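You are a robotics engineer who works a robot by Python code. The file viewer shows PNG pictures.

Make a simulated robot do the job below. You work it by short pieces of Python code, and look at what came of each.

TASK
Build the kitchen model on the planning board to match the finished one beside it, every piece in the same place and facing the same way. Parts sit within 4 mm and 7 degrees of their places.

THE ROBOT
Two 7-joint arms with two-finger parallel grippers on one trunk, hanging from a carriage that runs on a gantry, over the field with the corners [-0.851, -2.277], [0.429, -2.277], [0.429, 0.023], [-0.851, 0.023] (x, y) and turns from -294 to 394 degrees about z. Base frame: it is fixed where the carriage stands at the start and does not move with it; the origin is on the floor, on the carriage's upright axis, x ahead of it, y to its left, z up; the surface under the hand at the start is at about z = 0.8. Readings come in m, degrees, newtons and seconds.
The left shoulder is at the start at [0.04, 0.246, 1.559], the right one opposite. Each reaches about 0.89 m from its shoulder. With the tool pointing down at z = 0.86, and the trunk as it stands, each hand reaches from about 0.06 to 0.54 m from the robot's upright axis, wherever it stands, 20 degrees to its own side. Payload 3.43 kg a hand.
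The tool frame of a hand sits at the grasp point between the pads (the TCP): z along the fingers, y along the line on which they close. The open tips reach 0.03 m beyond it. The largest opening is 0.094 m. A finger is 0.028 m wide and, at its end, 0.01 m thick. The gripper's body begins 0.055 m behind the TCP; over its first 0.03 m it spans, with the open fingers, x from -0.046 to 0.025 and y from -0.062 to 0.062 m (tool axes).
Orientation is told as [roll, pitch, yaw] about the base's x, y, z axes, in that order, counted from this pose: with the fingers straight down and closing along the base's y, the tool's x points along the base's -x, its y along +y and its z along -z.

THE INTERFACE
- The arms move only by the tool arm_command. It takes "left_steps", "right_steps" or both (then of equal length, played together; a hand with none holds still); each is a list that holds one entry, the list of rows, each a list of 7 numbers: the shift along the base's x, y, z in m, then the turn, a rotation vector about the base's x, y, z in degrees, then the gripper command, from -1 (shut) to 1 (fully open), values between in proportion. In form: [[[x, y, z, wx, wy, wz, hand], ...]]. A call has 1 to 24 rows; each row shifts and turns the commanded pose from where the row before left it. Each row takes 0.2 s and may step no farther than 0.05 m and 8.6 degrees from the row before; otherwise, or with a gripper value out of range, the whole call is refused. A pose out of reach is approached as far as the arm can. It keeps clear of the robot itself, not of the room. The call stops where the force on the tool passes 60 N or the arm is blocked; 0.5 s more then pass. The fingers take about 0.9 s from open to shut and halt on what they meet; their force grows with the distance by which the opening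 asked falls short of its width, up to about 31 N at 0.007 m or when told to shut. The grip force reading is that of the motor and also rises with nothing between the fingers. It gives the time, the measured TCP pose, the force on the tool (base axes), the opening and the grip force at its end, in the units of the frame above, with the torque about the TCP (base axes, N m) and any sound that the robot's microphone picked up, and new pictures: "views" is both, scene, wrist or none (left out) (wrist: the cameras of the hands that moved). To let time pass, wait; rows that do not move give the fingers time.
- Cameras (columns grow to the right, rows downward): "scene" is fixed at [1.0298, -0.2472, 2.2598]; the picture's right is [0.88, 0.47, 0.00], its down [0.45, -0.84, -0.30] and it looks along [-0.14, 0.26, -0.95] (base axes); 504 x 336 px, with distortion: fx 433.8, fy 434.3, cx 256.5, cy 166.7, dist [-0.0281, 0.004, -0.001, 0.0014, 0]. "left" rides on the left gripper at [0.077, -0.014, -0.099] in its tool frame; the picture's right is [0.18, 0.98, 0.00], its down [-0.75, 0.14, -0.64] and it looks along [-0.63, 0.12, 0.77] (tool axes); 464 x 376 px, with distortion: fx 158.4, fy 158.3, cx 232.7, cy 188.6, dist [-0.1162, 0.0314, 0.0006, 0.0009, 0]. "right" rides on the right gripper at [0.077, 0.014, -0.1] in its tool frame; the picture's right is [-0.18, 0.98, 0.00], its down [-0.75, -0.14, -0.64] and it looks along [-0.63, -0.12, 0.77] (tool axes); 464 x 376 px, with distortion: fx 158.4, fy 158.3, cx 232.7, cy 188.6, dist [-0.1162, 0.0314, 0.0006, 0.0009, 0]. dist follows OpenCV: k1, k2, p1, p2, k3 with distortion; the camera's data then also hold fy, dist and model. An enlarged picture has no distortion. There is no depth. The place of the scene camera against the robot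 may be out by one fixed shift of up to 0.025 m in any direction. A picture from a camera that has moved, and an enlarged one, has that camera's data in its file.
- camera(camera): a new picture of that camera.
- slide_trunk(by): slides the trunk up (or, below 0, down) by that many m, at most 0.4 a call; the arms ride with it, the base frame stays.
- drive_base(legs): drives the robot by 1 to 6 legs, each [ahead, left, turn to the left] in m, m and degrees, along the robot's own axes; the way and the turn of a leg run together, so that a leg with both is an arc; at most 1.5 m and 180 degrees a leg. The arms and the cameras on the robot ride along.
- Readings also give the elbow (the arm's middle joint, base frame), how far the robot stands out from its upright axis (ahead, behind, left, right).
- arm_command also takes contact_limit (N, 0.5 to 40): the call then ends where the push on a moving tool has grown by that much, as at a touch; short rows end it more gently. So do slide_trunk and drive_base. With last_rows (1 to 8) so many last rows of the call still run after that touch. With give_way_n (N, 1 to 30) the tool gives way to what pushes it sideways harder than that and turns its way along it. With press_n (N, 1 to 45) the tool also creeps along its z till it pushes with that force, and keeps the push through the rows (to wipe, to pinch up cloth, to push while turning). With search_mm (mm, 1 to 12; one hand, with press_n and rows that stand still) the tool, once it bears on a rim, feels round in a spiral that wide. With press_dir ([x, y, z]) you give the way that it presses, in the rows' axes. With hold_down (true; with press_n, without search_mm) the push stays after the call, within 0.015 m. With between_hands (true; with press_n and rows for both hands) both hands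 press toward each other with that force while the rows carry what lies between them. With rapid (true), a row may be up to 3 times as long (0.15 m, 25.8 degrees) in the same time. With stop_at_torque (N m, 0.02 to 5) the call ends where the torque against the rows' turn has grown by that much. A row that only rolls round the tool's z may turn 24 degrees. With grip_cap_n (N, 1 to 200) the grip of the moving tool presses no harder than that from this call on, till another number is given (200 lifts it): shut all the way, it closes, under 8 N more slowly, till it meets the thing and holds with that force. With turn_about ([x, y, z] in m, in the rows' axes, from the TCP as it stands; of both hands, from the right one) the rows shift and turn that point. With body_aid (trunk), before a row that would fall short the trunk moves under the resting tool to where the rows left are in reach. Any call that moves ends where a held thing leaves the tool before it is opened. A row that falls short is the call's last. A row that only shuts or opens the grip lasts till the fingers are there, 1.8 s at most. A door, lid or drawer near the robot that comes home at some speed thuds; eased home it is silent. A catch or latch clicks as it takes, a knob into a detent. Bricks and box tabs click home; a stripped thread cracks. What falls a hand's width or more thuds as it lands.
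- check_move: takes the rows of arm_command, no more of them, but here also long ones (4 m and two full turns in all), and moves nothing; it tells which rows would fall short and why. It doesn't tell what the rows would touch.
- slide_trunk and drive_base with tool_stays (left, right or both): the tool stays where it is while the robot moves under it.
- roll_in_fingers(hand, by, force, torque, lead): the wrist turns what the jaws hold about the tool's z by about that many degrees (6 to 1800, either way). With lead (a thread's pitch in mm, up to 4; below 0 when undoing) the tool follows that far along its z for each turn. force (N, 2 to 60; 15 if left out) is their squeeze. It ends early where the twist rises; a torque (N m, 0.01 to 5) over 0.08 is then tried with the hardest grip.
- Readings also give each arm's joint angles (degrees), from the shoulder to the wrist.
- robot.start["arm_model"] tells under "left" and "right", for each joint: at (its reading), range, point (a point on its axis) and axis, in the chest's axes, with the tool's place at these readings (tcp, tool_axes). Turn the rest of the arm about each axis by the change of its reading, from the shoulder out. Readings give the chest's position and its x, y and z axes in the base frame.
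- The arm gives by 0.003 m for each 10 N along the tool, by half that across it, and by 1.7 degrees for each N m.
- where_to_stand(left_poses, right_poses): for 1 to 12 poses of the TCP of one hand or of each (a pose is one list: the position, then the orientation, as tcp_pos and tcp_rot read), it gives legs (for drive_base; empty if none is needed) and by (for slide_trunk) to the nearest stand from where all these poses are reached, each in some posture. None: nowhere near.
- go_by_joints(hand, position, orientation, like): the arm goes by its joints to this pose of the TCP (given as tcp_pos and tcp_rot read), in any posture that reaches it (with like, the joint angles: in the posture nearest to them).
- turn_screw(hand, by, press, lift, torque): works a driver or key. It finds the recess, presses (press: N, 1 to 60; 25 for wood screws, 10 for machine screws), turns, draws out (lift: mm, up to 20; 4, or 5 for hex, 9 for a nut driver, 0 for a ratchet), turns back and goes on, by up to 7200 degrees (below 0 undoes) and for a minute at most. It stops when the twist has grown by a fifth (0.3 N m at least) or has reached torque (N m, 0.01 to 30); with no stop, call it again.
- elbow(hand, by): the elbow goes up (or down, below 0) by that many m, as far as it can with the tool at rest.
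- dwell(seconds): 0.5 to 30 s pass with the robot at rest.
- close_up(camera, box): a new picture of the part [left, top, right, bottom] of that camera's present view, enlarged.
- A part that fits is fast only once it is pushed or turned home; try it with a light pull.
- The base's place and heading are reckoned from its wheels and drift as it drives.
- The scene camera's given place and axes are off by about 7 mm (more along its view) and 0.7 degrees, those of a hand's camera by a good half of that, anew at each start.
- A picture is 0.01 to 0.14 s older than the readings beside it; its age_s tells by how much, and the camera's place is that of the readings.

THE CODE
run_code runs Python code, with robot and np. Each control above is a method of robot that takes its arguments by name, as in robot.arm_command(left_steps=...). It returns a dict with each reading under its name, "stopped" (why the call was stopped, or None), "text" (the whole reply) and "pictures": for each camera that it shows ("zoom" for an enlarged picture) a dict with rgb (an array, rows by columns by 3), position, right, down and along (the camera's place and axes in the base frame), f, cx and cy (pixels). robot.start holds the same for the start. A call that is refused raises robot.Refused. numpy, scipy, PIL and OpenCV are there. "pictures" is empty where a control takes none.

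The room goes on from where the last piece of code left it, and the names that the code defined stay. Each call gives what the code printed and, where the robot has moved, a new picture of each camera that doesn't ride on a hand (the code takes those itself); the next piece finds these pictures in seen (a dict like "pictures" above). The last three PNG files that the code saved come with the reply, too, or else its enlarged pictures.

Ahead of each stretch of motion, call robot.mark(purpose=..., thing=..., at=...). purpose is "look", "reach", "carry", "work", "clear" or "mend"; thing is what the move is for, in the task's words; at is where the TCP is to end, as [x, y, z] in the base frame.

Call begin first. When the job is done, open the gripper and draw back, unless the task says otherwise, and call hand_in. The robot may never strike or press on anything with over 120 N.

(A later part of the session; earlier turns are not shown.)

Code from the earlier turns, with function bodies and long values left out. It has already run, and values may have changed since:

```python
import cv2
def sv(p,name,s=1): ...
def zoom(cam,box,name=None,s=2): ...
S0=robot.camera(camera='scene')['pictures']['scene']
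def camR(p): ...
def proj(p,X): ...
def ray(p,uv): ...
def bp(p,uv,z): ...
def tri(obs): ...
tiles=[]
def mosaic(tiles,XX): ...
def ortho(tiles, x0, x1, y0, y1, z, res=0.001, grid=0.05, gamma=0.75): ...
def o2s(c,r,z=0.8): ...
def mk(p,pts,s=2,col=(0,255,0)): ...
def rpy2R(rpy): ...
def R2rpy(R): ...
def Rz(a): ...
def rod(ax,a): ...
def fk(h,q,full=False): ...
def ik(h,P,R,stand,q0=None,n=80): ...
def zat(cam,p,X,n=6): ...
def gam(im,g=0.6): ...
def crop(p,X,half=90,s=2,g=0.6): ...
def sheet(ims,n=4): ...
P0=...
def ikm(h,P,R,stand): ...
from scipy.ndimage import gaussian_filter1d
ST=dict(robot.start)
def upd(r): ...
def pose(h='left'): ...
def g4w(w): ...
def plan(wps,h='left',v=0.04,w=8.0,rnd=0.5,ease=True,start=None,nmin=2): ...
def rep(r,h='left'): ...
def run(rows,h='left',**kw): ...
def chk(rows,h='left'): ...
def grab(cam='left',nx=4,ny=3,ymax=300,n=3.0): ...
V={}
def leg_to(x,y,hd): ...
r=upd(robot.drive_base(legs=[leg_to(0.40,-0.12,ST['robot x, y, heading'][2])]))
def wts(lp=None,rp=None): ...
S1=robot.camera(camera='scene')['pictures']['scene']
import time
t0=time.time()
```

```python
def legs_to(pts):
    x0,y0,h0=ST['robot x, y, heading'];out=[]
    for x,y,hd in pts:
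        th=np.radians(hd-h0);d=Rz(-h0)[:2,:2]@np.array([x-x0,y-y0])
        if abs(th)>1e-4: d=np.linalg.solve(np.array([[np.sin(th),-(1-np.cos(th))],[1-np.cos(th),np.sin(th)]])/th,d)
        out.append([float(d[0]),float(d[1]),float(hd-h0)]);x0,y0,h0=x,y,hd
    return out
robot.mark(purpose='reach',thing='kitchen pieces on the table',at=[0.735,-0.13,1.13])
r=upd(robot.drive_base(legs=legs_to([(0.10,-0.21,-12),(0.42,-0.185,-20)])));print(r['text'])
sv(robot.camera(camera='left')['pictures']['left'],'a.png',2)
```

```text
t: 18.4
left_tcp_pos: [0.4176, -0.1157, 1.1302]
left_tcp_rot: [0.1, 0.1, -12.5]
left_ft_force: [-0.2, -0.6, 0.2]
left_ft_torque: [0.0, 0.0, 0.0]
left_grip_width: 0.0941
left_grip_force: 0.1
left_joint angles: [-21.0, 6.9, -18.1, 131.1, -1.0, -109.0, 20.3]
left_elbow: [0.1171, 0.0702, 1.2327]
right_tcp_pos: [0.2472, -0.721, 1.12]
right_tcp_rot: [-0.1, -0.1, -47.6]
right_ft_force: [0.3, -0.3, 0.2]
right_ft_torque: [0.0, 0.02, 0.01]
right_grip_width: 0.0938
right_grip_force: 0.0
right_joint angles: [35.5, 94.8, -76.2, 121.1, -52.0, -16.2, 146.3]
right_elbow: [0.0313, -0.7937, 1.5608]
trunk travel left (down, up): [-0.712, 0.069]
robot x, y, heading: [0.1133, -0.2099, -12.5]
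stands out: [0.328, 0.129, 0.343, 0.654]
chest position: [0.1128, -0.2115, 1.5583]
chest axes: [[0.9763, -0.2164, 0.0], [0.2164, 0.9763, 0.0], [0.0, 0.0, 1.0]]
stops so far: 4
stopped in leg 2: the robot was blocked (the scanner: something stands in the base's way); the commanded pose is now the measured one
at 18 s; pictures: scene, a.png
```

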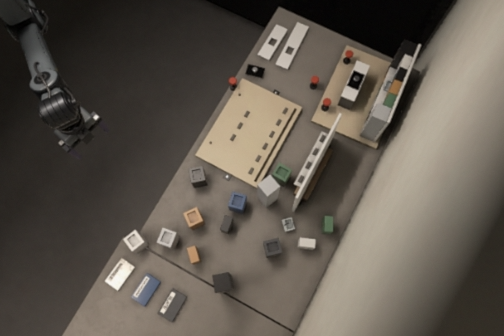

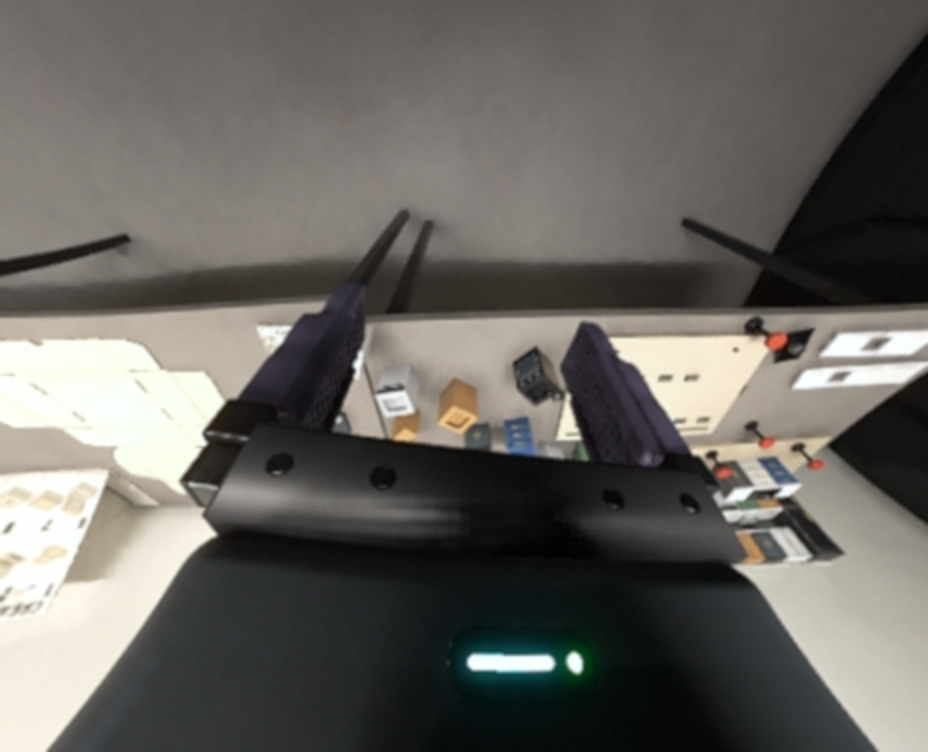

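```python
V['l2']=grab('left')
p=zoom('left',[345,205,425,285]);sv(gam(p['rgb'],0.8)[::-1,::-1].copy(),'a.png',2)
res={}
t0=time.time()
for z in (0.86,1.3):
  for x in (0.7,0.8,0.9,1.0):
    for y in (-0.7,-0.5,-0.35,-0.2,-0.05,0.1,0.25,0.4,0.55):
        for a in (wts(lp=[[x,y,z,0,0,0]]),wts(rp=[[x,y,z,0,0,0]])):
            if a: res.setdefault((float(a[0]),float(a[1])),[]).append((float(a[2]),a[3]))
for k in sorted(res): print(k,len(res[k]),sorted(set(res[k]))[:6])
print(time.time()-t0)
```

```text
(0.073, -0.047) 2 [(17.5, 0.0), (47.5, -0.3)]
(0.08, 0.025) 12 [(-12.5, 0.0), (47.5, -0.4), (47.5, 0.0), (77.5, -0.5), (77.5, -0.4), (77.5, 0.0)]
(0.113, -0.21) 13 [(-12.5, -0.4), (-12.5, -0.3), (-12.5, 0.0), (2.5, -0.4), (2.5, 0.0), (17.5, 0.0)]
(0.17, -0.299) 6 [(-12.5, -0.3), (-12.5, 0.0)]
(0.227, -0.389) 1 [(-12.5, -0.3)]
(0.244, -0.316) 7 [(-12.5, -0.3), (-12.5, -0.2), (-12.5, 0.0)]
(0.301, -0.405) 1 [(-12.5, -0.3)]
(0.317, -0.332) 11 [(-12.5, -0.3), (-12.5, -0.2), (-12.5, 0.0)]
(0.333, -0.259) 1 [(17.5, -0.3)]
(0.357, -0.494) 2 [(-12.5, -0.3), (-12.5, 0.0)]
(0.374, -0.421) 1 [(-12.5, 0.0)]
(0.406, -0.275) 14 [(-12.5, -0.3), (-12.5, -0.2), (-12.5, 0.0), (2.5, 0.0), (47.5, 0.0)]
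(0.426, -0.779) 1 [(-12.5, -0.3)]
(0.426, -0.396) 1 [(-12.5, -0.3)]
(0.426, -0.267) 2 [(-12.5, -0.3), (2.5, 0.0)]
(0.426, -0.234) 5 [(-12.5, -0.3), (-12.5, -0.1), (2.5, -0.3), (2.5, 0.0)]
(0.426, -0.218) 11 [(-12.5, -0.3), (-12.5, -0.2), (-12.5, -0.1), (-12.5, 0.0), (2.5, 0.0), (17.5, -0.3)]
(0.427, -0.511) 1 [(-12.5, 0.0)]
(0.427, -0.502) 2 [(-27.5, -0.3), (-12.5, -0.3)]
(0.427, -0.486) 2 [(-42.5, 0.0), (-12.5, -0.4)]
(0.427, -0.454) 2 [(-12.5, -0.2), (-12.5, 0.0)]
(0.427, -0.323) 1 [(-12.5, 0.0)]
(0.427, -0.315) 2 [(-12.5, -0.2), (-12.5, 0.0)]
(0.427, -0.291) 1 [(2.5, -0.4)]
(0.427, -0.193) 27 [(-27.5, -0.5), (-27.5, 0.0), (-12.5, -0.5), (-12.5, -0.4), (-12.5, -0.3), (-12.5, -0.2)]
(0.427, -0.169) 5 [(2.5, -0.5), (2.5, -0.4), (2.5, -0.3), (2.5, 0.0)]
28.492412567138672
at 18 s; pictures: scene, a.png
```

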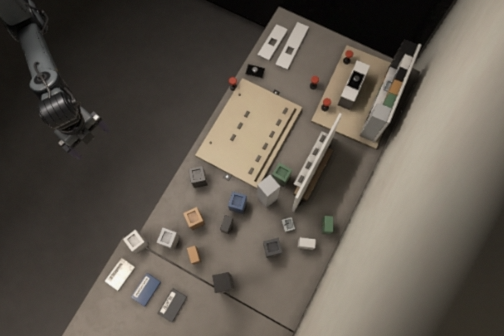

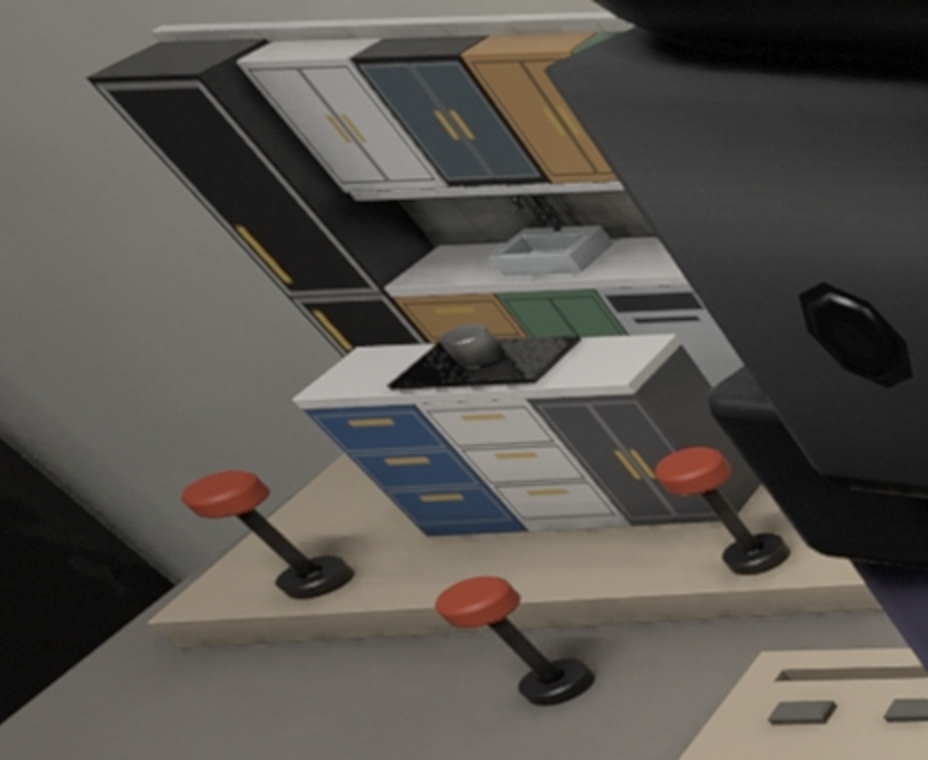

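```python
Mref=p
robot.mark(purpose='reach',thing='kitchen pieces on the table',at=[0.735,-0.135,1.13])
r=upd(robot.drive_base(legs=legs_to([(0.115,-0.335,-14),(0.385,-0.32,-18),(0.423,-0.19,-20)])));print(r['text'])
sv(robot.camera(camera='left')['pictures']['left'],'a.png',2)
```

```text
t: 22.3
left_tcp_pos: [0.7394, -0.1392, 1.1312]
left_tcp_rot: [0.1, 0.0, -20.1]
left_ft_force: [-0.5, 0.5, 0.2]
left_ft_torque: [-0.03, -0.01, 0.0]
left_grip_width: 0.0941
left_grip_force: 0.1
left_joint angles: [-21.1, 6.9, -18.1, 131.1, -1.0, -109.0, 20.3]
left_elbow: [0.4722, 0.085, 1.2347]
right_tcp_pos: [0.4905, -0.7168, 1.1214]
right_tcp_rot: [-0.1, -0.2, -55.1]
right_ft_force: [-0.4, -0.5, -0.1]
right_ft_torque: [0.0, 0.02, -0.01]
right_grip_width: 0.0938
right_grip_force: 0.0
right_joint angles: [35.5, 94.8, -76.2, 121.1, -52.0, -16.2, 146.3]
right_elbow: [0.2658, -0.7601, 1.5604]
trunk travel left (down, up): [-0.712, 0.069]
robot x, y, heading: [0.4278, -0.1987, -20.2]
stands out: [0.328, 0.129, 0.343, 0.654]
chest position: [0.4253, -0.1934, 1.5585]
chest axes: [[0.939, -0.3438, 0.0], [0.3438, 0.939, 0.0001], [0.0, -0.0001, 1.0]]
stops so far: 4
at 22 s; pictures: scene, a.png
```

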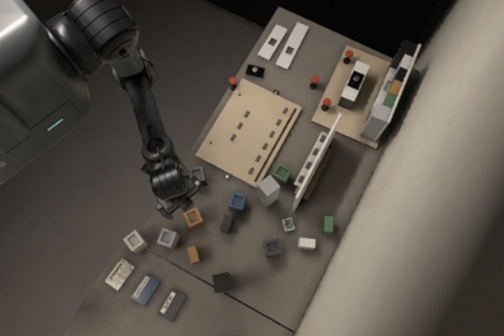

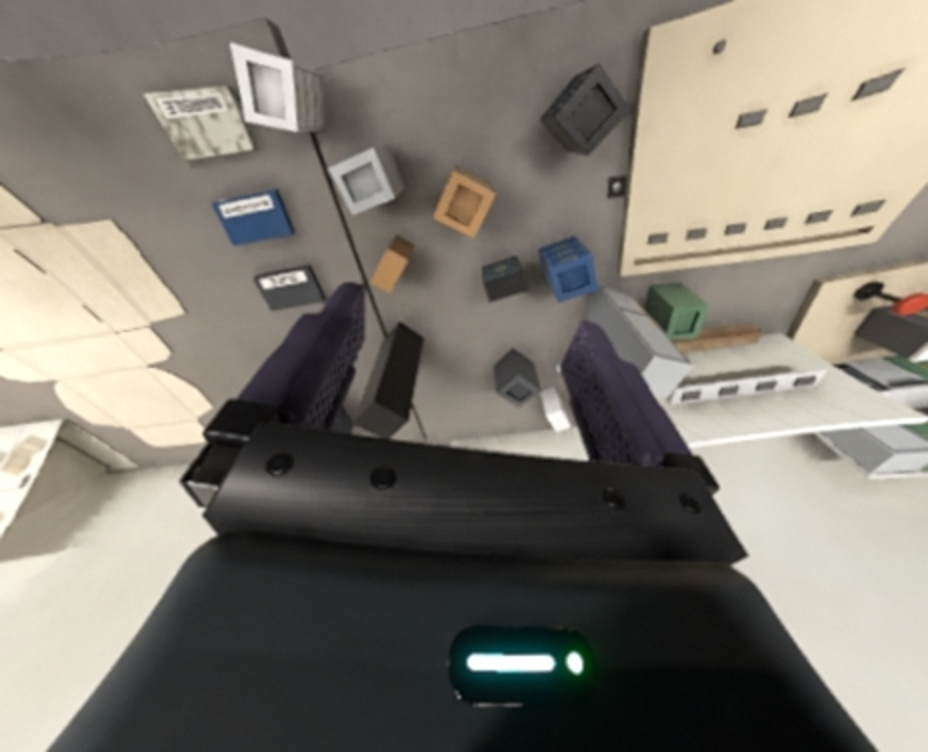

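```python
V['l3']=grab('left',5,4,260,4.0)
V['s0']={'full':S0,'tiles':tiles,'cam':'scene'}
ims=[ortho(V[k]['tiles'],0.55,1.1,-0.1,0.5,0.805,0.001) for k in ('s0','r0','l1','l3')]
sv(sheet(ims,2),'a.png')
```

```text
at 22 s; pictures: a.png
```

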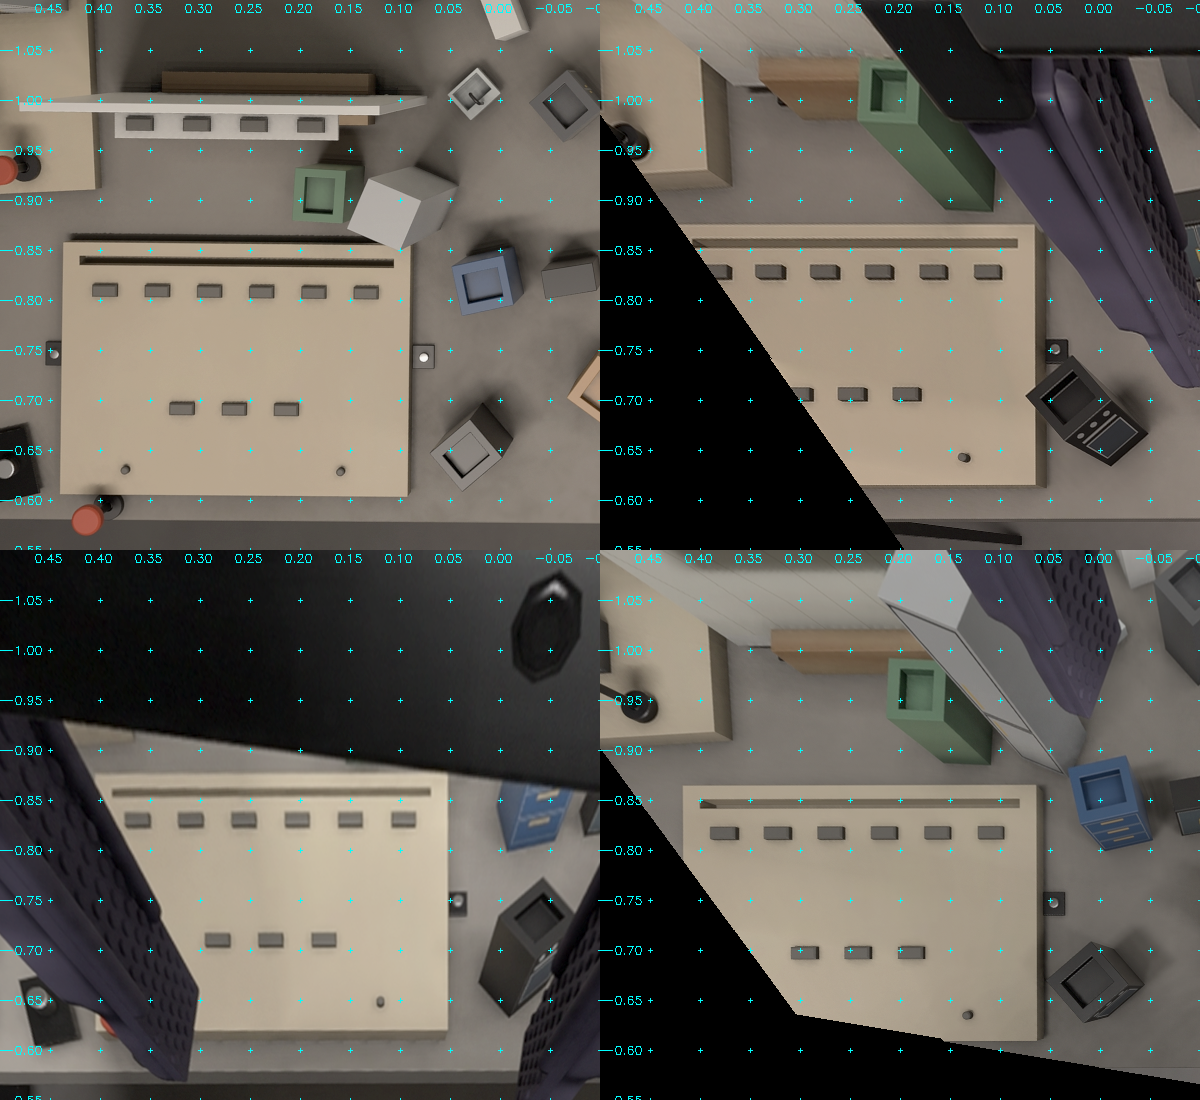

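```python
src=r'''
from scipy.ndimage import map_coordinates
PAR={};PRI={}
def par(n,v,s,mean=None): PAR[n]=float(v);PRI[n]=(float(v if mean is None else mean),s)
def rv(v):
    a=np.sqrt(v[0]**2+v[1]**2+v[2]**2)
    return np.eye(3) if a<1e-12 else rod(np.array(v)/a,a)
def rz(a): c,s=np.cos(a),np.sin(a);return np.array([[c,-s,0],[s,c,0],[0,0,1]])
def g3(P,n): return np.array([P[n+'0'],P[n+'1'],P[n+'2']])
def par3(n,s,v=(0,0,0)):
    for i in range(3): par(n+str(i),v[i],s if np.isscalar(s) else s[i])
def addview(k,stand=None,objs=()):
    v=V[k];v['stand']=stand;v['objs']=list(objs);v['R0']=camR(v['full']);v['p0']=np.array(v['full']['position'])
    if v['cam']!='scene': par3(k+'.t',0.0007);par3(k+'.r',np.radians(0.1))
    for t in v['tiles']: t['g']=None
def viewcorr(P,k):
    """rigid map reading-frame -> world for this view"""
    v=V[k];c=v['pose'][0];D=rv(g3(P,k+'.r'));t=c-D@c+g3(P,k+'.t')
    if v['stand']:
        s=v['stand'];E=rz(P[s+'.2']);o=np.array([*STANDS[s],0]);D=E@D;t=E@(t-o)+o+[P[s+'.0'],P[s+'.1'],0]
    return D,t
def campose(P,k):
    v=V[k];c=v['cam'];R=v['R0'];p=v['p0']+R.T@g3(P,c+'.t');R=rv(g3(P,c+'.r'))@R
    if c=='scene': return p,R
    D,t=viewcorr(P,k);return D@p+t,R@D.T
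def toolpose(P,k):
    D,t=viewcorr(P,k);p,R=V[k]['pose'];return D@p+t,D@R
# geometry: list of (kind,lo,hi) in the object's frame
_C=np.array([[i,j,k] for i in(0,1) for j in(0,1) for k in(0,1)],float)
_E=[(a,b) for a in range(8) for b in range(a+1,8) if np.abs(_C[a]-_C[b]).sum()==1]
_EA=_C[[a for a,b in _E]];_EB=_C[[b for a,b in _E]]
_TOP=[i for i in range(12) if _EA[i,2]==1 and _EB[i,2]==1]
def edges_of(prims):
    A=[];B=[]
    for kind,lo,hi in prims:
        lo=np.array(lo,float);d=np.array(hi,float)-lo
        if kind=='hole': A.append(lo+_EA[_TOP]*d);B.append(lo+_EB[_TOP]*d)
        elif kind in('box','stud'): A.append(lo+_EA*d);B.append(lo+_EB*d)
    return (np.vstack(A),np.vstack(B)) if A else (np.zeros((0,3)),np.zeros((0,3)))
OBJ={}
def addobj(name,shape,x,y,yaw,z='tz',sig=(0.02,0.02,20)):
    OBJ[name]={'shape':shape,'z':z};par(name+'.x',x,sig[0]);par(name+'.y',y,sig[1]);par(name+'.a',np.radians(yaw),np.radians(sig[2]))
def objpose(P,n,k=None):
    o=OBJ[n]
    if 'fn' in o: return o['fn'](P,k)
    return np.array([P[n+'.x'],P[n+'.y'],P[o['z']] if isinstance(o['z'],str) else o['z'](P)]),rz(P[n+'.a'])
def objedges(P,n,k):
    t,R=objpose(P,n,k);A,B=edges_of(SH[OBJ[n]['shape']](P));return A@R.T+t,B@R.T+t
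def gripboxes(w):
    h=w/2
    return [((-0.06,-0.075,-0.2),(0.028,0.075,-0.052)),((-0.017,h-0.001,-0.06),(0.017,h+0.022,0.012)),((-0.017,-h-0.022,-0.06),(0.017,-h+0.001,0.012)),
            ((-0.013,h-0.001,0.0),(0.013,h+0.014,0.033)),((-0.013,-h-0.014,0.0),(0.013,-h+0.001,0.033))]
def hit(c,X,t,R,lo,hi,eps=0.0003):
    o=(c-t)@R;d=(X-c)@R;d=np.where(np.abs(d)<1e-9,1e-9,d)
    a=(np.array(lo)+eps-o)/d;b=(np.array(hi)-eps-o)/d
    t0=np.minimum(a,b).max(1);t1=np.maximum(a,b).min(1)
    return (t1>t0)&(t0<1)&(t1>0)
def visible(P,k,X,own=None):
    c,R=campose(P,k);ok=np.ones(len(X),bool)
    for n in V[k]['objs']:
        t,Ro=objpose(P,n,k)
        for kind,lo,hi in SH[OBJ[n]['shape']](P):
            if kind!='hole': ok&=~hit(c,X,t,Ro,lo,hi,0.00005 if n==own else (0.0003 if OBJ[n]['shape']=='board' else -0.0004))
    if V[k]['cam']!='scene':
        t,Rt=toolpose(P,k)
        for lo,hi in gripboxes(V[k]['w']): ok&=~hit(c,X,t,Rt,lo,hi,0)
    return ok
def ncoord(P,k,X):
    c,R=campose(P,k);q=(X-c)@R.T;z=np.where(q[:,2]>1e-3,q[:,2],np.nan);return q[:,:2]/z[:,None]
MEAS={}
def measure(k,n,rad=0.002,step=0.006,thr=2.0,P=None):
    P=P or PAR;A,B=objedges(P,n,k);I=[];X=[];X2=[]
    for i in range(len(A)):
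        Ln=np.linalg.norm(B[i]-A[i])
        if Ln<0.005: continue
        m=int(np.clip(round(Ln/step),2,14))
        for s in (np.arange(m)+0.7)/(m+0.4): I.append(i);X.append(A[i]+s*(B[i]-A[i]));X2.append((B[i]-A[i])/Ln)
    if not I: MEAS[k,n]=(np.zeros(0,int),np.zeros((0,3)),np.zeros(0));return
    I=np.array(I);X=np.array(X);X2=np.array(X2);ok=visible(P,k,X,n);I,X,X2=I[ok],X[ok],X2[ok]
    c,_=campose(P,k);u=ncoord(P,k,X);tg=ncoord(P,k,X+X2*0.001)-u;out=[]
    ts=V[k]['tiles']
    for j in range(len(I)):
        if not np.all(np.isfinite(u[j])) or not np.all(np.isfinite(tg[j])): continue
        best=None
        for t in ts:
            px=u[j]*t['f']+[t['cx'],t['cy']];H,W=t['rgb'].shape[:2];mg=min(px[0],px[1],W-1-px[0],H-1-px[1])
            sc=min(mg,25)+t['f']*0.02*(mg>12)+mg*0.01
            if mg>6 and (best is None or sc>best[0]): best=(sc,t,px)
        if best is None: continue
        _,t,px=best;dist=np.linalg.norm(X[j]-c);pl=np.linalg.norm(tg[j])*t['f']
        if pl<0.15: continue
        d=tg[j]/np.linalg.norm(tg[j]);nn=np.array([-d[1],d[0]]);rp=max(2.0,rad/dist*t['f'])
        if t.get('g') is None: t['g']=np.sqrt(t['rgb'].astype(np.float32)+4)*16
        ss=np.arange(-np.ceil(rp)-2,np.ceil(rp)+2.01,0.5);hl=min(5,1.5*pl);aa=np.linspace(-hl,hl,7)
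        G=px+ss[:,None,None]*nn+aa[None,:,None]*d
        pr=cv2.remap(t['g'],G[...,0].astype(np.float32),G[...,1].astype(np.float32),cv2.INTER_LINEAR,borderMode=cv2.BORDER_REPLICATE).mean(1)
        gr=np.linalg.norm(gaussian_filter1d(pr,1.3,axis=0,order=1,mode='nearest'),axis=1)*2/np.sqrt(3)
        pk=[i for i in range(1,len(ss)-1) if gr[i]>=gr[i-1] and gr[i]>gr[i+1] and gr[i]>thr and abs(ss[i])<=rp]
        if not pk: continue
        i=max(pk,key=lambda i:np.sqrt(gr[i])*np.exp(-0.5*(ss[i]/(0.6*rp))**2))
        s=ss[i]+0.25*(gr[i-1]-gr[i+1])/(gr[i-1]-2*gr[i]+gr[i+1])
        m=(px+s*nn-[t['cx'],t['cy']])/t['f'];out.append((I[j],m[0],m[1],t['f']/0.6))
    out=np.array(out).reshape(-1,4);rr=np.c_[out[:,1:3],np.ones(len(out))];nr=np.linalg.norm(rr,axis=1)
    MEAS[k,n]=(out[:,0].astype(int),rr/nr[:,None],out[:,3]*np.sqrt(nr))
class Track(dict):
    def __init__(s,d): s.d=d;s.used=set()
    def __getitem__(s,k): s.used.add(k);return s.d[k]
def eres(P,k,n):
    I,m,w=MEAS[k,n];c,R=campose(P,k);A,B=objedges(P,n,k)
    N=np.cross(A[I]-c,B[I]-c);N/=np.linalg.norm(N,axis=1,keepdims=True)
    return ((N@R.T)*m).sum(1)*w
PTS=[]
def pres(P,k,fn,m,w): return ((ncoord(P,k,np.array([fn(P)]))[0]-m)*w)
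def solve(keys,free,pts=(),it=6,c=1.5,verbose=True,extra=()):
    blocks=[(lambda P,kn=kn:eres(P,*kn)) for kn in keys if len(MEAS[kn][0])]+[(lambda P,a=a:pres(P,*a)) for a in pts]+list(extra)
    nrob=len(blocks)-len(extra)-len(pts);used=[]
    for b in blocks: T=Track(PAR);b(T);used.append(T.used)
    al=set().union(*used);fr=[n for n in PAR if n in al and (free(n) if callable(free) else n.startswith(tuple(free)))];ix={n:i for i,n in enumerate(fr)}
    for _ in range(it):
        H=np.diag([1/PRI[n][1]**2 for n in fr]);g=np.array([(PAR[n]-PRI[n][0])/PRI[n][1]**2 for n in fr]);allr=[]
        for bi,(b,us) in enumerate(zip(blocks,used)):
            r=b(PAR);allr.append(r);ns=[n for n in us if n in ix]
            if not ns: continue
            J=np.zeros((len(r),len(ns)))
            for j,n in enumerate(ns): v=PAR[n];PAR[n]=v+1e-6;J[:,j]=(b(PAR)-r)/1e-6;PAR[n]=v
            w=1/(1+(r/c)**2) if bi<nrob else np.ones(len(r));ii=[ix[n] for n in ns]
            H[np.ix_(ii,ii)]+=J.T@(J*w[:,None]);g[ii]+=J.T@(w*r)
        dx=-np.linalg.solve(H,g)
        for n in fr: PAR[n]+=dx[ix[n]]
    a=np.abs(np.concatenate(allr));sd=np.sqrt(np.diag(np.linalg.inv(H)))
    if verbose: print('n',len(a),'med',np.median(a).round(2),'in',(a<2).mean().round(2))
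    return dict(zip(fr,sd))
def fit(keys,free,rads=(0.004,0.002,0.001),it=4,extra=(),verbose=True):
    for i,rad in enumerate(rads):
        for kn in keys: measure(*kn,rad=rad)
        sd=solve(keys,free,it=it,c=max(1.5,rad*1000),extra=extra,verbose=verbose and i==len(rads)-1)
    return sd
def show(pre,sd={}):
    print('  '.join('%s=%.2f%s'%(n,(np.degrees(v) if (n.endswith('.a') or '.r' in n or (n.startswith('st') and n.endswith('.2'))) else v*1000),('±%.2f'%(np.degrees(sd[n]) if (n.endswith('.a') or '.r' in n) else sd[n]*1000) if n in sd else '')) for n,v in PAR.items() if n.startswith(pre)))
def render(k,X,half=0.08,size=700,objs=None,g=0.7,wire=True,up=None):
    """virtual pinhole aimed at X, with the model drawn"""
    c,R=campose(PAR,k);z=np.array(X,float)-c;dist=np.linalg.norm(z);z/=dist
    upv=np.array(up if up is not None else [0.3,0,1.0]);x=np.cross(z,upv);x/=np.linalg.norm(x);y=np.cross(z,x);Rv=np.array([x,y,z]);f=size/2/(half/dist)
    uu,vv=np.meshgrid(np.arange(size),np.arange(size));d=np.stack([(uu-size/2)/f,(vv-size/2)/f,np.ones(uu.shape)],-1)@Rv@R.T@V[k]['R0']
    im=gam(mosaic(V[k]['tiles'],V[k]['p0']+d),g)
    def pj(X): q=(X-c)@Rv.T;return q[:,:2]/q[:,2:]*f+size/2
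    if wire:
      for n in (objs or V[k]['objs']):
        A,B=objedges(PAR,n,k)
        if not len(A): continue
        Xs=np.vstack([a+np.linspace(0,1,max(3,int(np.linalg.norm(b-a)/half*45)))[:,None]*(b-a) for a,b in zip(A,B)]);Xs=Xs[(Xs-c)@z>0.02]
        if not len(Xs): continue
        for u in pj(Xs[visible(PAR,k,Xs,n)]):
            if 0<=u[0]<size-1 and 0<=u[1]<size-1: im[int(round(u[1])),int(round(u[0]))]=(0,255,0) if OBJ[n]['shape']!='board' else (255,0,255)
    RV[0]=dict(position=c,right=x,down=y,along=z,f=f,cx=size/2,cy=size/2)
    return im
RV=[None];SH={};STANDS={}
'''
exec(src)
par('tz',0.80,0.006)
for n,v,s in [('b.th',0.012,0.004),('b.back',0.046,0.003),('b.front',0.204,0.005),('b.hw',0.174,0.005),('b.p',0.052,0.003),('b.su',0.006,0.002),('b.sv',0.012,0.002),('b.sh',0.004,0.002),('b.isl',0.117,0.005),('b.s0',0.0245,0.003),('b.s1',0.0335,0.003),('b.sl',0.157,0.004)]: par(n,v,s)
def sh_board(P):
    th=P['b.th'];p=P['b.p'];o=[('box',(-P['b.front'],-P['b.hw'],0),(P['b.back'],P['b.hw'],th)),('hole',(P['b.s0'],-P['b.sl'],0),(P['b.s1'],P['b.sl'],th))]
    for u,v in [(0,(i-2.5)*p) for i in range(6)]+[(-P['b.isl'],(i-1)*p) for i in range(3)]: o.append(('stud',(u-P['b.su'],v-P['b.sv'],th),(u+P['b.su'],v+P['b.sv'],th+P['b.sh'])))
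    return o
SH['board']=sh_board;addobj('B','board',0.815,0.235,0)
par3('scene.t',0.016);par3('scene.r',np.radians(0.6))
for c in('left','right'): par3(c+'.t',0.003);par3(c+'.r',np.radians(0.35))
STANDS.update(st0=(0,0),st1=(0.117,0.007),st2=(0.113,-0.21))
for s in STANDS: par(s+'.0',0,0.008);par(s+'.1',0,0.008);par(s+'.2',0,np.radians(0.5))
addview('s0',None,['B']);addview('r0','st0',['B']);addview('l1','st1',['B']);addview('l2','st2',['B']);addview('l3',None,['B'])
def bpt(u,v,h=0):
    def f(P):
        t,R=objpose(P,'B');return t+R@np.array([u(P),v(P),P['b.th']+(P['b.sh'] if h else 0)])
    return f
FN={'b%d'%(i+1):bpt(lambda P:0,lambda P,i=i:(i-2.5)*P['b.p'],1) for i in range(6)}
FN.update({'i%d'%(i+1):bpt(lambda P:-P['b.isl'],lambda P,i=i:(i-1)*P['b.p'],1) for i in range(3)})
FN.update(BL=bpt(lambda P:P['b.back'],lambda P:P['b.hw']),BR=bpt(lambda P:P['b.back'],lambda P:-P['b.hw']),FR=bpt(lambda P:-P['b.front'],lambda P:-P['b.hw']),FL=bpt(lambda P:-P['b.front'],lambda P:P['b.hw']))
picks={'s0':dict(b6=(105,290),b5=(157,290.5),b4=(209,291),b3=(261,291.5),b2=(313,292),b1=(366,292.5),i3=(182,408),i2=(234,409),i1=(286,409.5),BL=(64,242),BR=(411,246),FR=(408,496),FL=(60,493)),
'r0':dict(b5=(169,271),b4=(223,271),b3=(278,271),b2=(332,271),b1=(387,271),i2=(251,393.5),i1=(305,393.5),BR=(434,225),FR=(435,485)),
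'l1':dict(b6=(137,269),b5=(190,269),b4=(244,269),b3=(297,269),b2=(350,269),b1=(403,269),i3=(217,389),i2=(270,389),i1=(323,389),BR=(447,224),FR=(447,480)),
'l3':dict(b6=(122,282),b5=(176,282),b4=(229,282),b3=(283,282),b2=(336,282),b1=(390,282),i3=(203,402),i2=(257,402),i1=(310,402),BL=(83,236),BR=(437,235),FR=(438,490))}
pts=[]
for k,d in picks.items():
    for n,(c,r_) in d.items():
        X=np.array([1.1-r_*0.001,0.5-c*0.001,0.805]);q=V[k]['R0']@(X-V[k]['p0']);pts.append((k,FN[n],q[:2]/q[2],np.linalg.norm(q)/0.0007))
sd=solve([],lambda n:True,pts)
show(('tz','b.','B.','scene','left','right','st'),sd)
sv(sheet([render(k,[0.76,0.23,0.81],0.2,600) for k in ('s0','r0','l1','l2','l3')],3),'a.png')
```

```text
n 90 med 0.34 in 1.0
tz=802.83±4.21  b.th=13.26±3.52  b.back=46.87±0.46  b.front=201.93±1.67  b.hw=172.21±1.44  b.p=51.61±0.43  b.su=6.00  b.sv=12.00  b.sh=4.09±0.28  b.isl=116.00±0.96  b.s0=24.50  b.s1=33.50  b.sl=157.00  B.x=813.04±3.60  B.y=230.61±4.32  B.a=0.03±0.26  scene.t0=-8.52±8.72  scene.t1=15.50±8.09  scene.t2=-9.69±9.63  scene.r0=0.38±0.29  scene.r1=0.07±0.31  scene.r2=0.65±0.26  left.t0=0.54±2.79  left.t1=1.12±2.57  left.t2=-1.39±2.45  left.r0=-0.06±0.12  left.r1=0.13±0.19  left.r2=-0.06±0.21  right.t0=0.31±2.86  right.t1=-1.69±2.61  right.t2=2.05±2.48  right.r0=-0.18±0.18  right.r1=-0.01±0.22  right.r2=-0.01±0.25  st0.0=0.54±4.12  st0.1=2.14±4.66  st0.2=0.08±5.60  st1.0=-1.78±3.22  st1.1=3.23±3.26  st1.2=0.11±3.17  st2.0=0.00  st2.1=0.00  st2.2=0.00
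at 22 s; pictures: a.png
```

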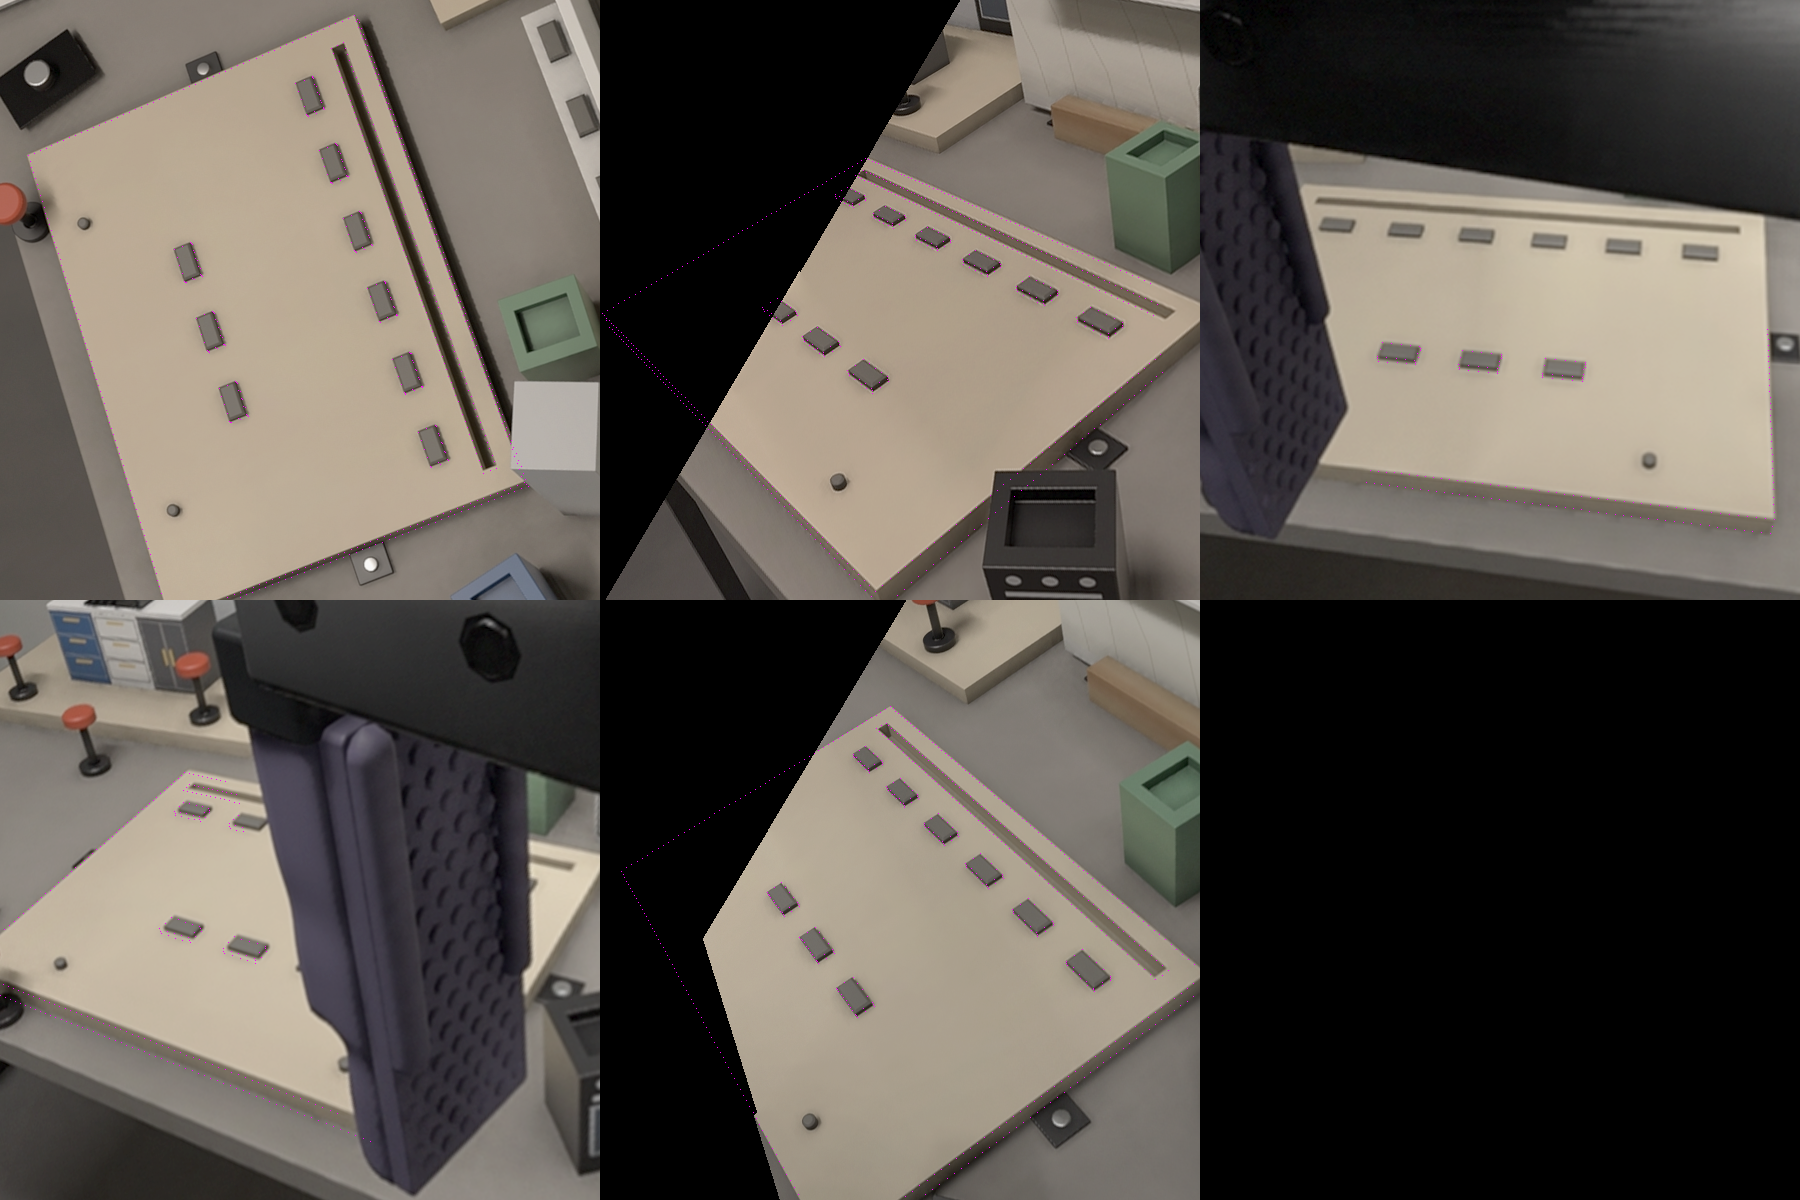

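```python
for n,v,s in [('c.d',0.05,0.003),('c.w',0.05,0.003),('c.h',0.066,0.01),('c.pd',0.027,0.003),('c.pw',0.033,0.003),('t.h',0.16,0.02),('u.d',0.027,0.003),('u.w',0.05,0.003),('u.h',0.05,0.01)]: par(n,v,s)
def bx(d,w,h,z0=0): return ('box',(-d/2,-w/2,z0),(d/2,w/2,h))
SH['base']=lambda P:[bx(P['c.d'],P['c.w'],P['c.h']),('hole',(-P['c.pd']/2,-P['c.pw']/2,0),(P['c.pd']/2,P['c.pw']/2,P['c.h']))]
SH['tall']=lambda P:[bx(P['c.d'],P['c.w'],P['t.h'])]
SH['upper']=lambda P:[bx(P['u.d'],P['u.w'],P['u.h'])]
crn={'white':[(60,166),(204,55),(305,194),(163,306)],'dw':[(140,64),(298,120),(230,291),(69,234)],'orange':[(70,132),(229,59),(298,218),(140,291)],'oven':[(94,118),(257,84),(288,246),(126,280)],'blue':[(131,71),(293,116),(244,284),(79,238)],'green':[(155,74),(303,161),(220,297),(68,210)],'dg':[(86,127),(264,84),(300,253),(120,296)],'fridge':[(220,7),(335,143),(188,260),(72,122)],'tall':[(68,121),(259,83),(293,287),(103,325)],'wo':[(108,116),(202,84),(250,260),(157,290)],'wd':[(171,81),(260,111),(201,278),(110,248)],'ww':[(109,127),(290,148),(282,246),(100,226)],'wg':[(152,90),(246,96),(246,273),(152,268)],'sink':[(113,131),(226,103),(264,237),(149,266)],'hob':[(109,104),(305,151),(276,262),(75,220)]}
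face=dict(white=68,dw=186,orange=51,oven=218,blue=193,green=88,dg=-48,fridge=156,tall=38,wo=223,wd=190,ww=111,wg=206,sink=42,hob=102)
def n2w(k,m,z):
    c,R=campose(PAR,k);d=np.c_[m,np.ones(len(m))]@R;return c+d*((z-c[2])/d[:,2])[:,None]
def from_crop(n,h):
    q=V['s0']['R0']@(np.array([*P0[n],0.8])-V['s0']['p0']);X=n2w('s0',q[:2]/q[2]+(np.array(crn[n])-190)/2/2510,PAR['tz']+h)
    e=np.roll(X,-1,0)-X;a=np.degrees(np.angle(np.exp(4j*np.arctan2(e[:,1],e[:,0])).sum()))/4;a+=90*np.round((face[n]-a)/90)
    return X.mean(0),a,np.linalg.norm(e,axis=1)
for n in crn:
    if n in('sink','hob'): continue
    shp='tall' if n in('fridge','tall') else 'upper' if n[0]=='w' and len(n)==2 else 'base'
    c,a,e=from_crop(n,PAR[{'tall':'t.h','upper':'u.h','base':'c.h'}[shp]]);addobj(n,shp,c[0],c[1],a);print(n,c,round(a,1),e)
LOOSE=[n for n in OBJ if n!='B']
for k in('s0','r0','l1','l2','l3'): V[k]['objs']=['B']+LOOSE
sv(sheet([render('l3',[0.9,0.06,0.87],0.13,750),render('l3',[0.85,-0.2,0.85],0.15,750),render('r0',[0.68,-0.13,0.83],0.17,750),render('s0',[0.92,0.03,0.85],0.15,750)],2),'a.png')
```

```text
white [ 0.6004 -0.295   0.8688] 67.9 [0.0483 0.0493 0.0476 0.0496]
dw [ 0.6884 -0.2358  0.8688] 189.3 [0.0475 0.0497 0.0479 0.0499]
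orange [ 0.7291 -0.1383  0.8688] 53.9 [0.0486 0.05   0.0479 0.0499]
oven [ 0.6666 -0.0081  0.8688] 221.1 [0.048  0.05   0.0473 0.0499]
blue [ 0.829  -0.0217  0.8688] 192.7 [0.0482 0.0504 0.0486 0.0505]
green [0.9133 0.1355 0.8688] 86.9 [0.0501 0.0478 0.0507 0.0487]
dg [ 1.001  -0.0995  0.8688] -49.3 [0.0507 0.0471 0.0508 0.0468]
fridge [0.905  0.0503 0.9628] 157.4 [0.0485 0.0509 0.0488 0.0512]
tall [ 0.9209 -0.2719  0.9628] 39.5 [0.0488 0.0504 0.048  0.0504]
wo [ 0.7881 -0.2412  0.8528] 226.6 [0.0272 0.0504 0.0265 0.0499]
wd [ 0.8325 -0.1027  0.8528] 189.9 [0.0269 0.05   0.0271 0.0502]
ww [ 1.094  -0.0326  0.8528] 111.8 [0.0508 0.0273 0.0508 0.0277]
wg [1.1281 0.0566 0.8528] 205.4 [0.0267 0.0504 0.0264 0.0507]
at 22 s; pictures: a.png
```

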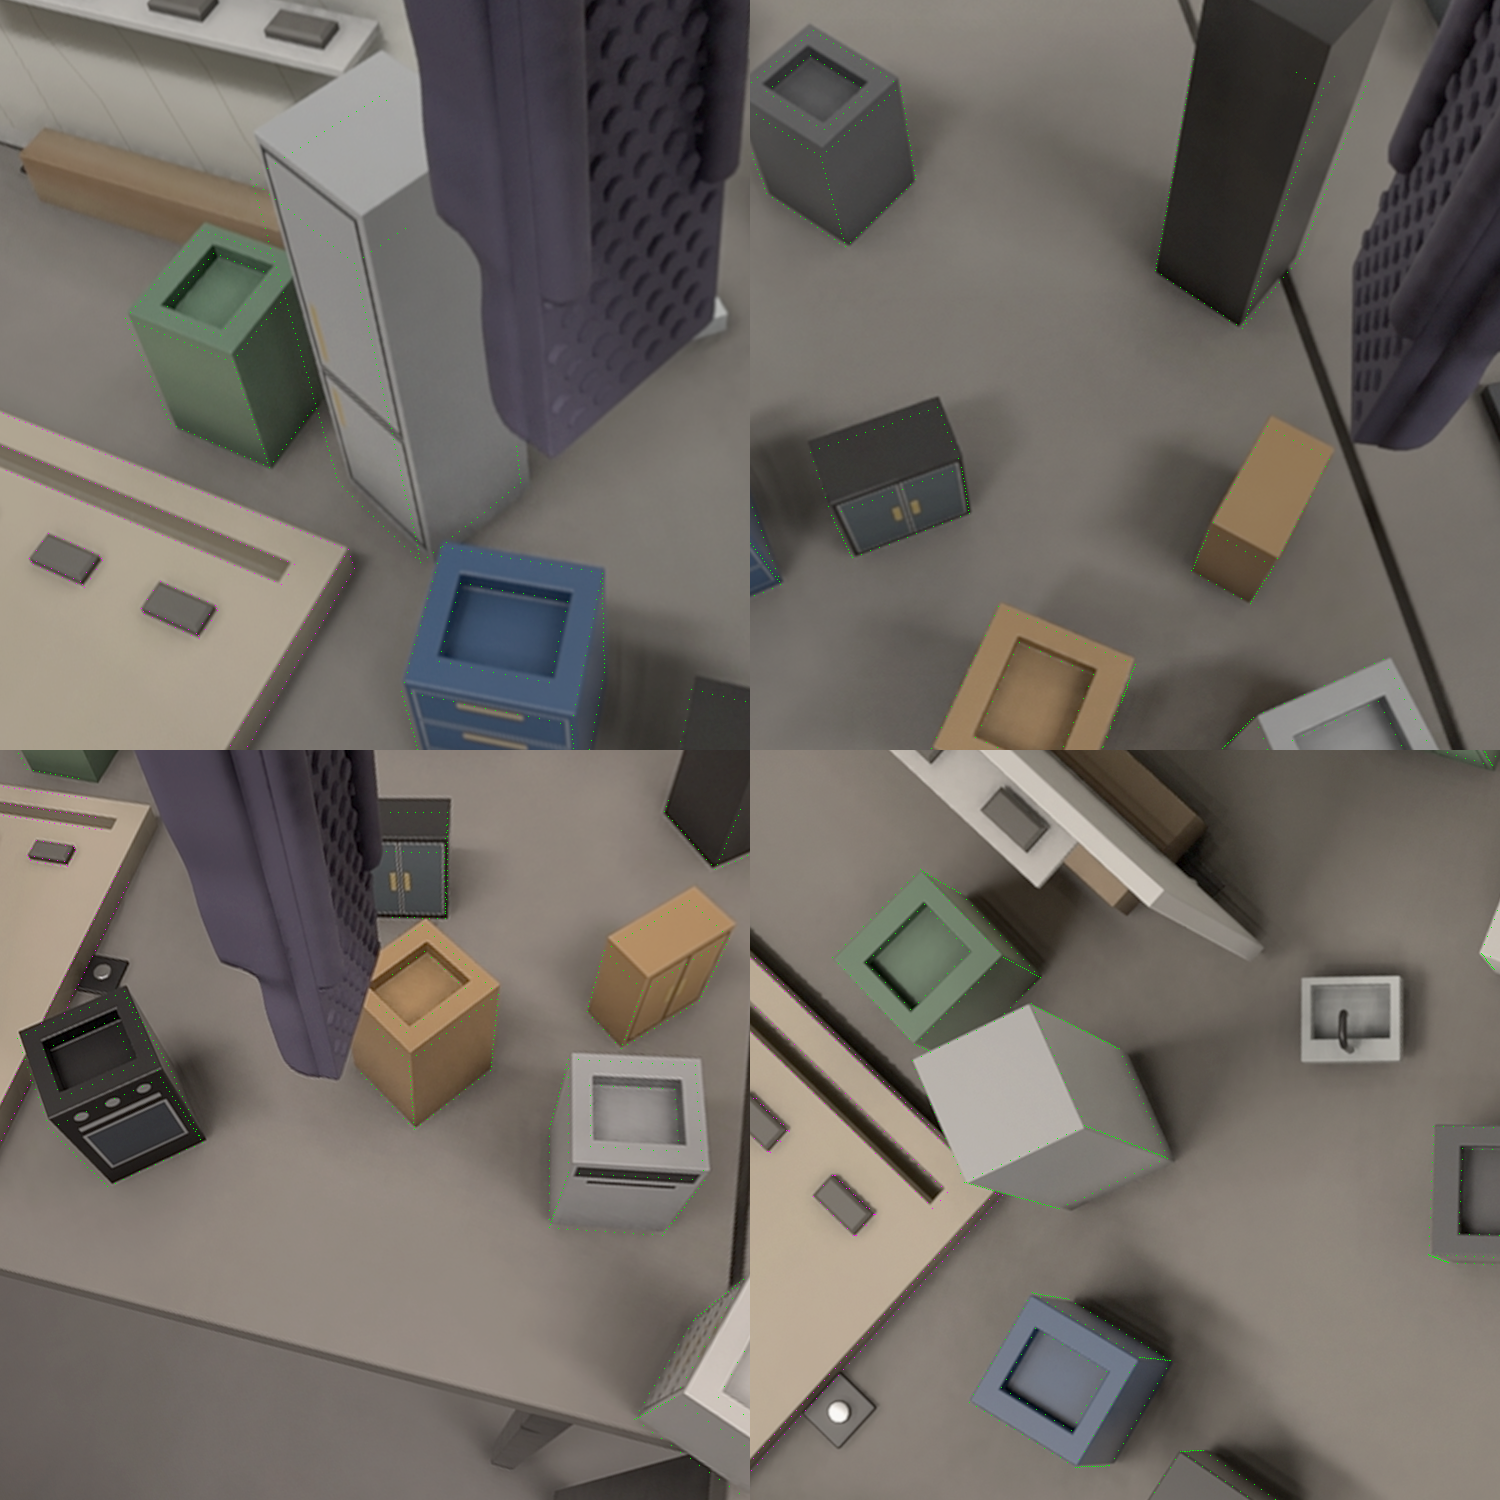

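```python
PAR['t.h']=0.178;PAR['u.h']=0.06;PAR['c.h']=0.069;PAR['c.d']=0.048
for n in crn:
    if n in OBJ:
        c,a,e=from_crop(n,PAR[{'tall':'t.h','upper':'u.h','base':'c.h'}[OBJ[n]['shape']]]);addobj(n,OBJ[n]['shape'],c[0],c[1],a)
def from_ortho(cr,z):
    X=np.array([[1.35-r*0.001,0.75-c*0.001,0.8] for c,r in cr]);q=(X-V['s0']['p0'])@V['s0']['R0'].T
    return n2w('s0',q[:,:2]/q[:,2:],z)
print(from_ortho([(267,352),(267,360),(628,357),(628,365)],PAR['tz']+0.195));print(from_ortho([(363,387),(586,391),(388,374),(559,375)],PAR['tz']+0.13));print(from_ortho([(675,346),(675,353),(410,322),(622,324),(622,375)],PAR['tz']+0.005))
for n,v,s in [('w.t',0.007,0.002),('w.l',0.311,0.004),('w.h',0.195,0.01),('w.sd',0.027,0.003),('w.sl',0.204,0.004),('w.sz',0.128,0.01),('w.st',0.004,0.002),('w.su',0.0145,0.003),('w.sw',0.006,0.002),('w.sv',0.012,0.002)]: par(n,v,s)
def sh_wall(P):
    t=P['w.t']/2;o=[bx(P['w.t'],P['w.l'],P['w.h']),('box',(t,-P['w.sl']/2,P['w.sz']-P['w.st']),(t+P['w.sd'],P['w.sl']/2,P['w.sz']))]
    for i in range(4):
        v=(i-1.5)*P['b.p'];o.append(('stud',(t+P['w.su']-P['w.sw'],v-P['w.sv'],P['w.sz']),(t+P['w.su']+P['w.sw'],v+P['w.sv'],P['w.sz']+P['b.sh'])))
    return o
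SH['wall']=sh_wall
c=from_ortho([(267,352),(267,360),(628,357),(628,365)],PAR['tz']+0.195).mean(0);addobj('wall','wall',c[0],c[1],180)
for k in('s0','r0','l1','l2','l3'): V[k]['objs']=['B','wall']+LOOSE
sv(sheet([render('l3',[1.0,0.2,0.91],0.15,750),render('r0',[1.0,0.22,0.91],0.15,750),render('l3',[0.9,-0.1,0.88],0.17,750),render('s0',[1.0,0.2,0.9],0.18,750)],2),'a.png')
```

```text
[[1.0023 0.3587 0.9978]
 [0.9954 0.3586 0.9978]
 [1.0015 0.0466 0.9978]
 [0.9945 0.0465 0.9978]]
[[0.97   0.3032 0.9328]
 [0.9686 0.1005 0.9328]
 [0.9821 0.2806 0.9328]
 [0.9829 0.1252 0.9328]]
[[1.0086 0.0469 0.8078]
 [1.0016 0.0469 0.8078]
 [1.0295 0.3108 0.8078]
 [1.0299 0.1    0.8078]
 [0.9791 0.0993 0.8078]]
at 22 s; pictures: a.png
```

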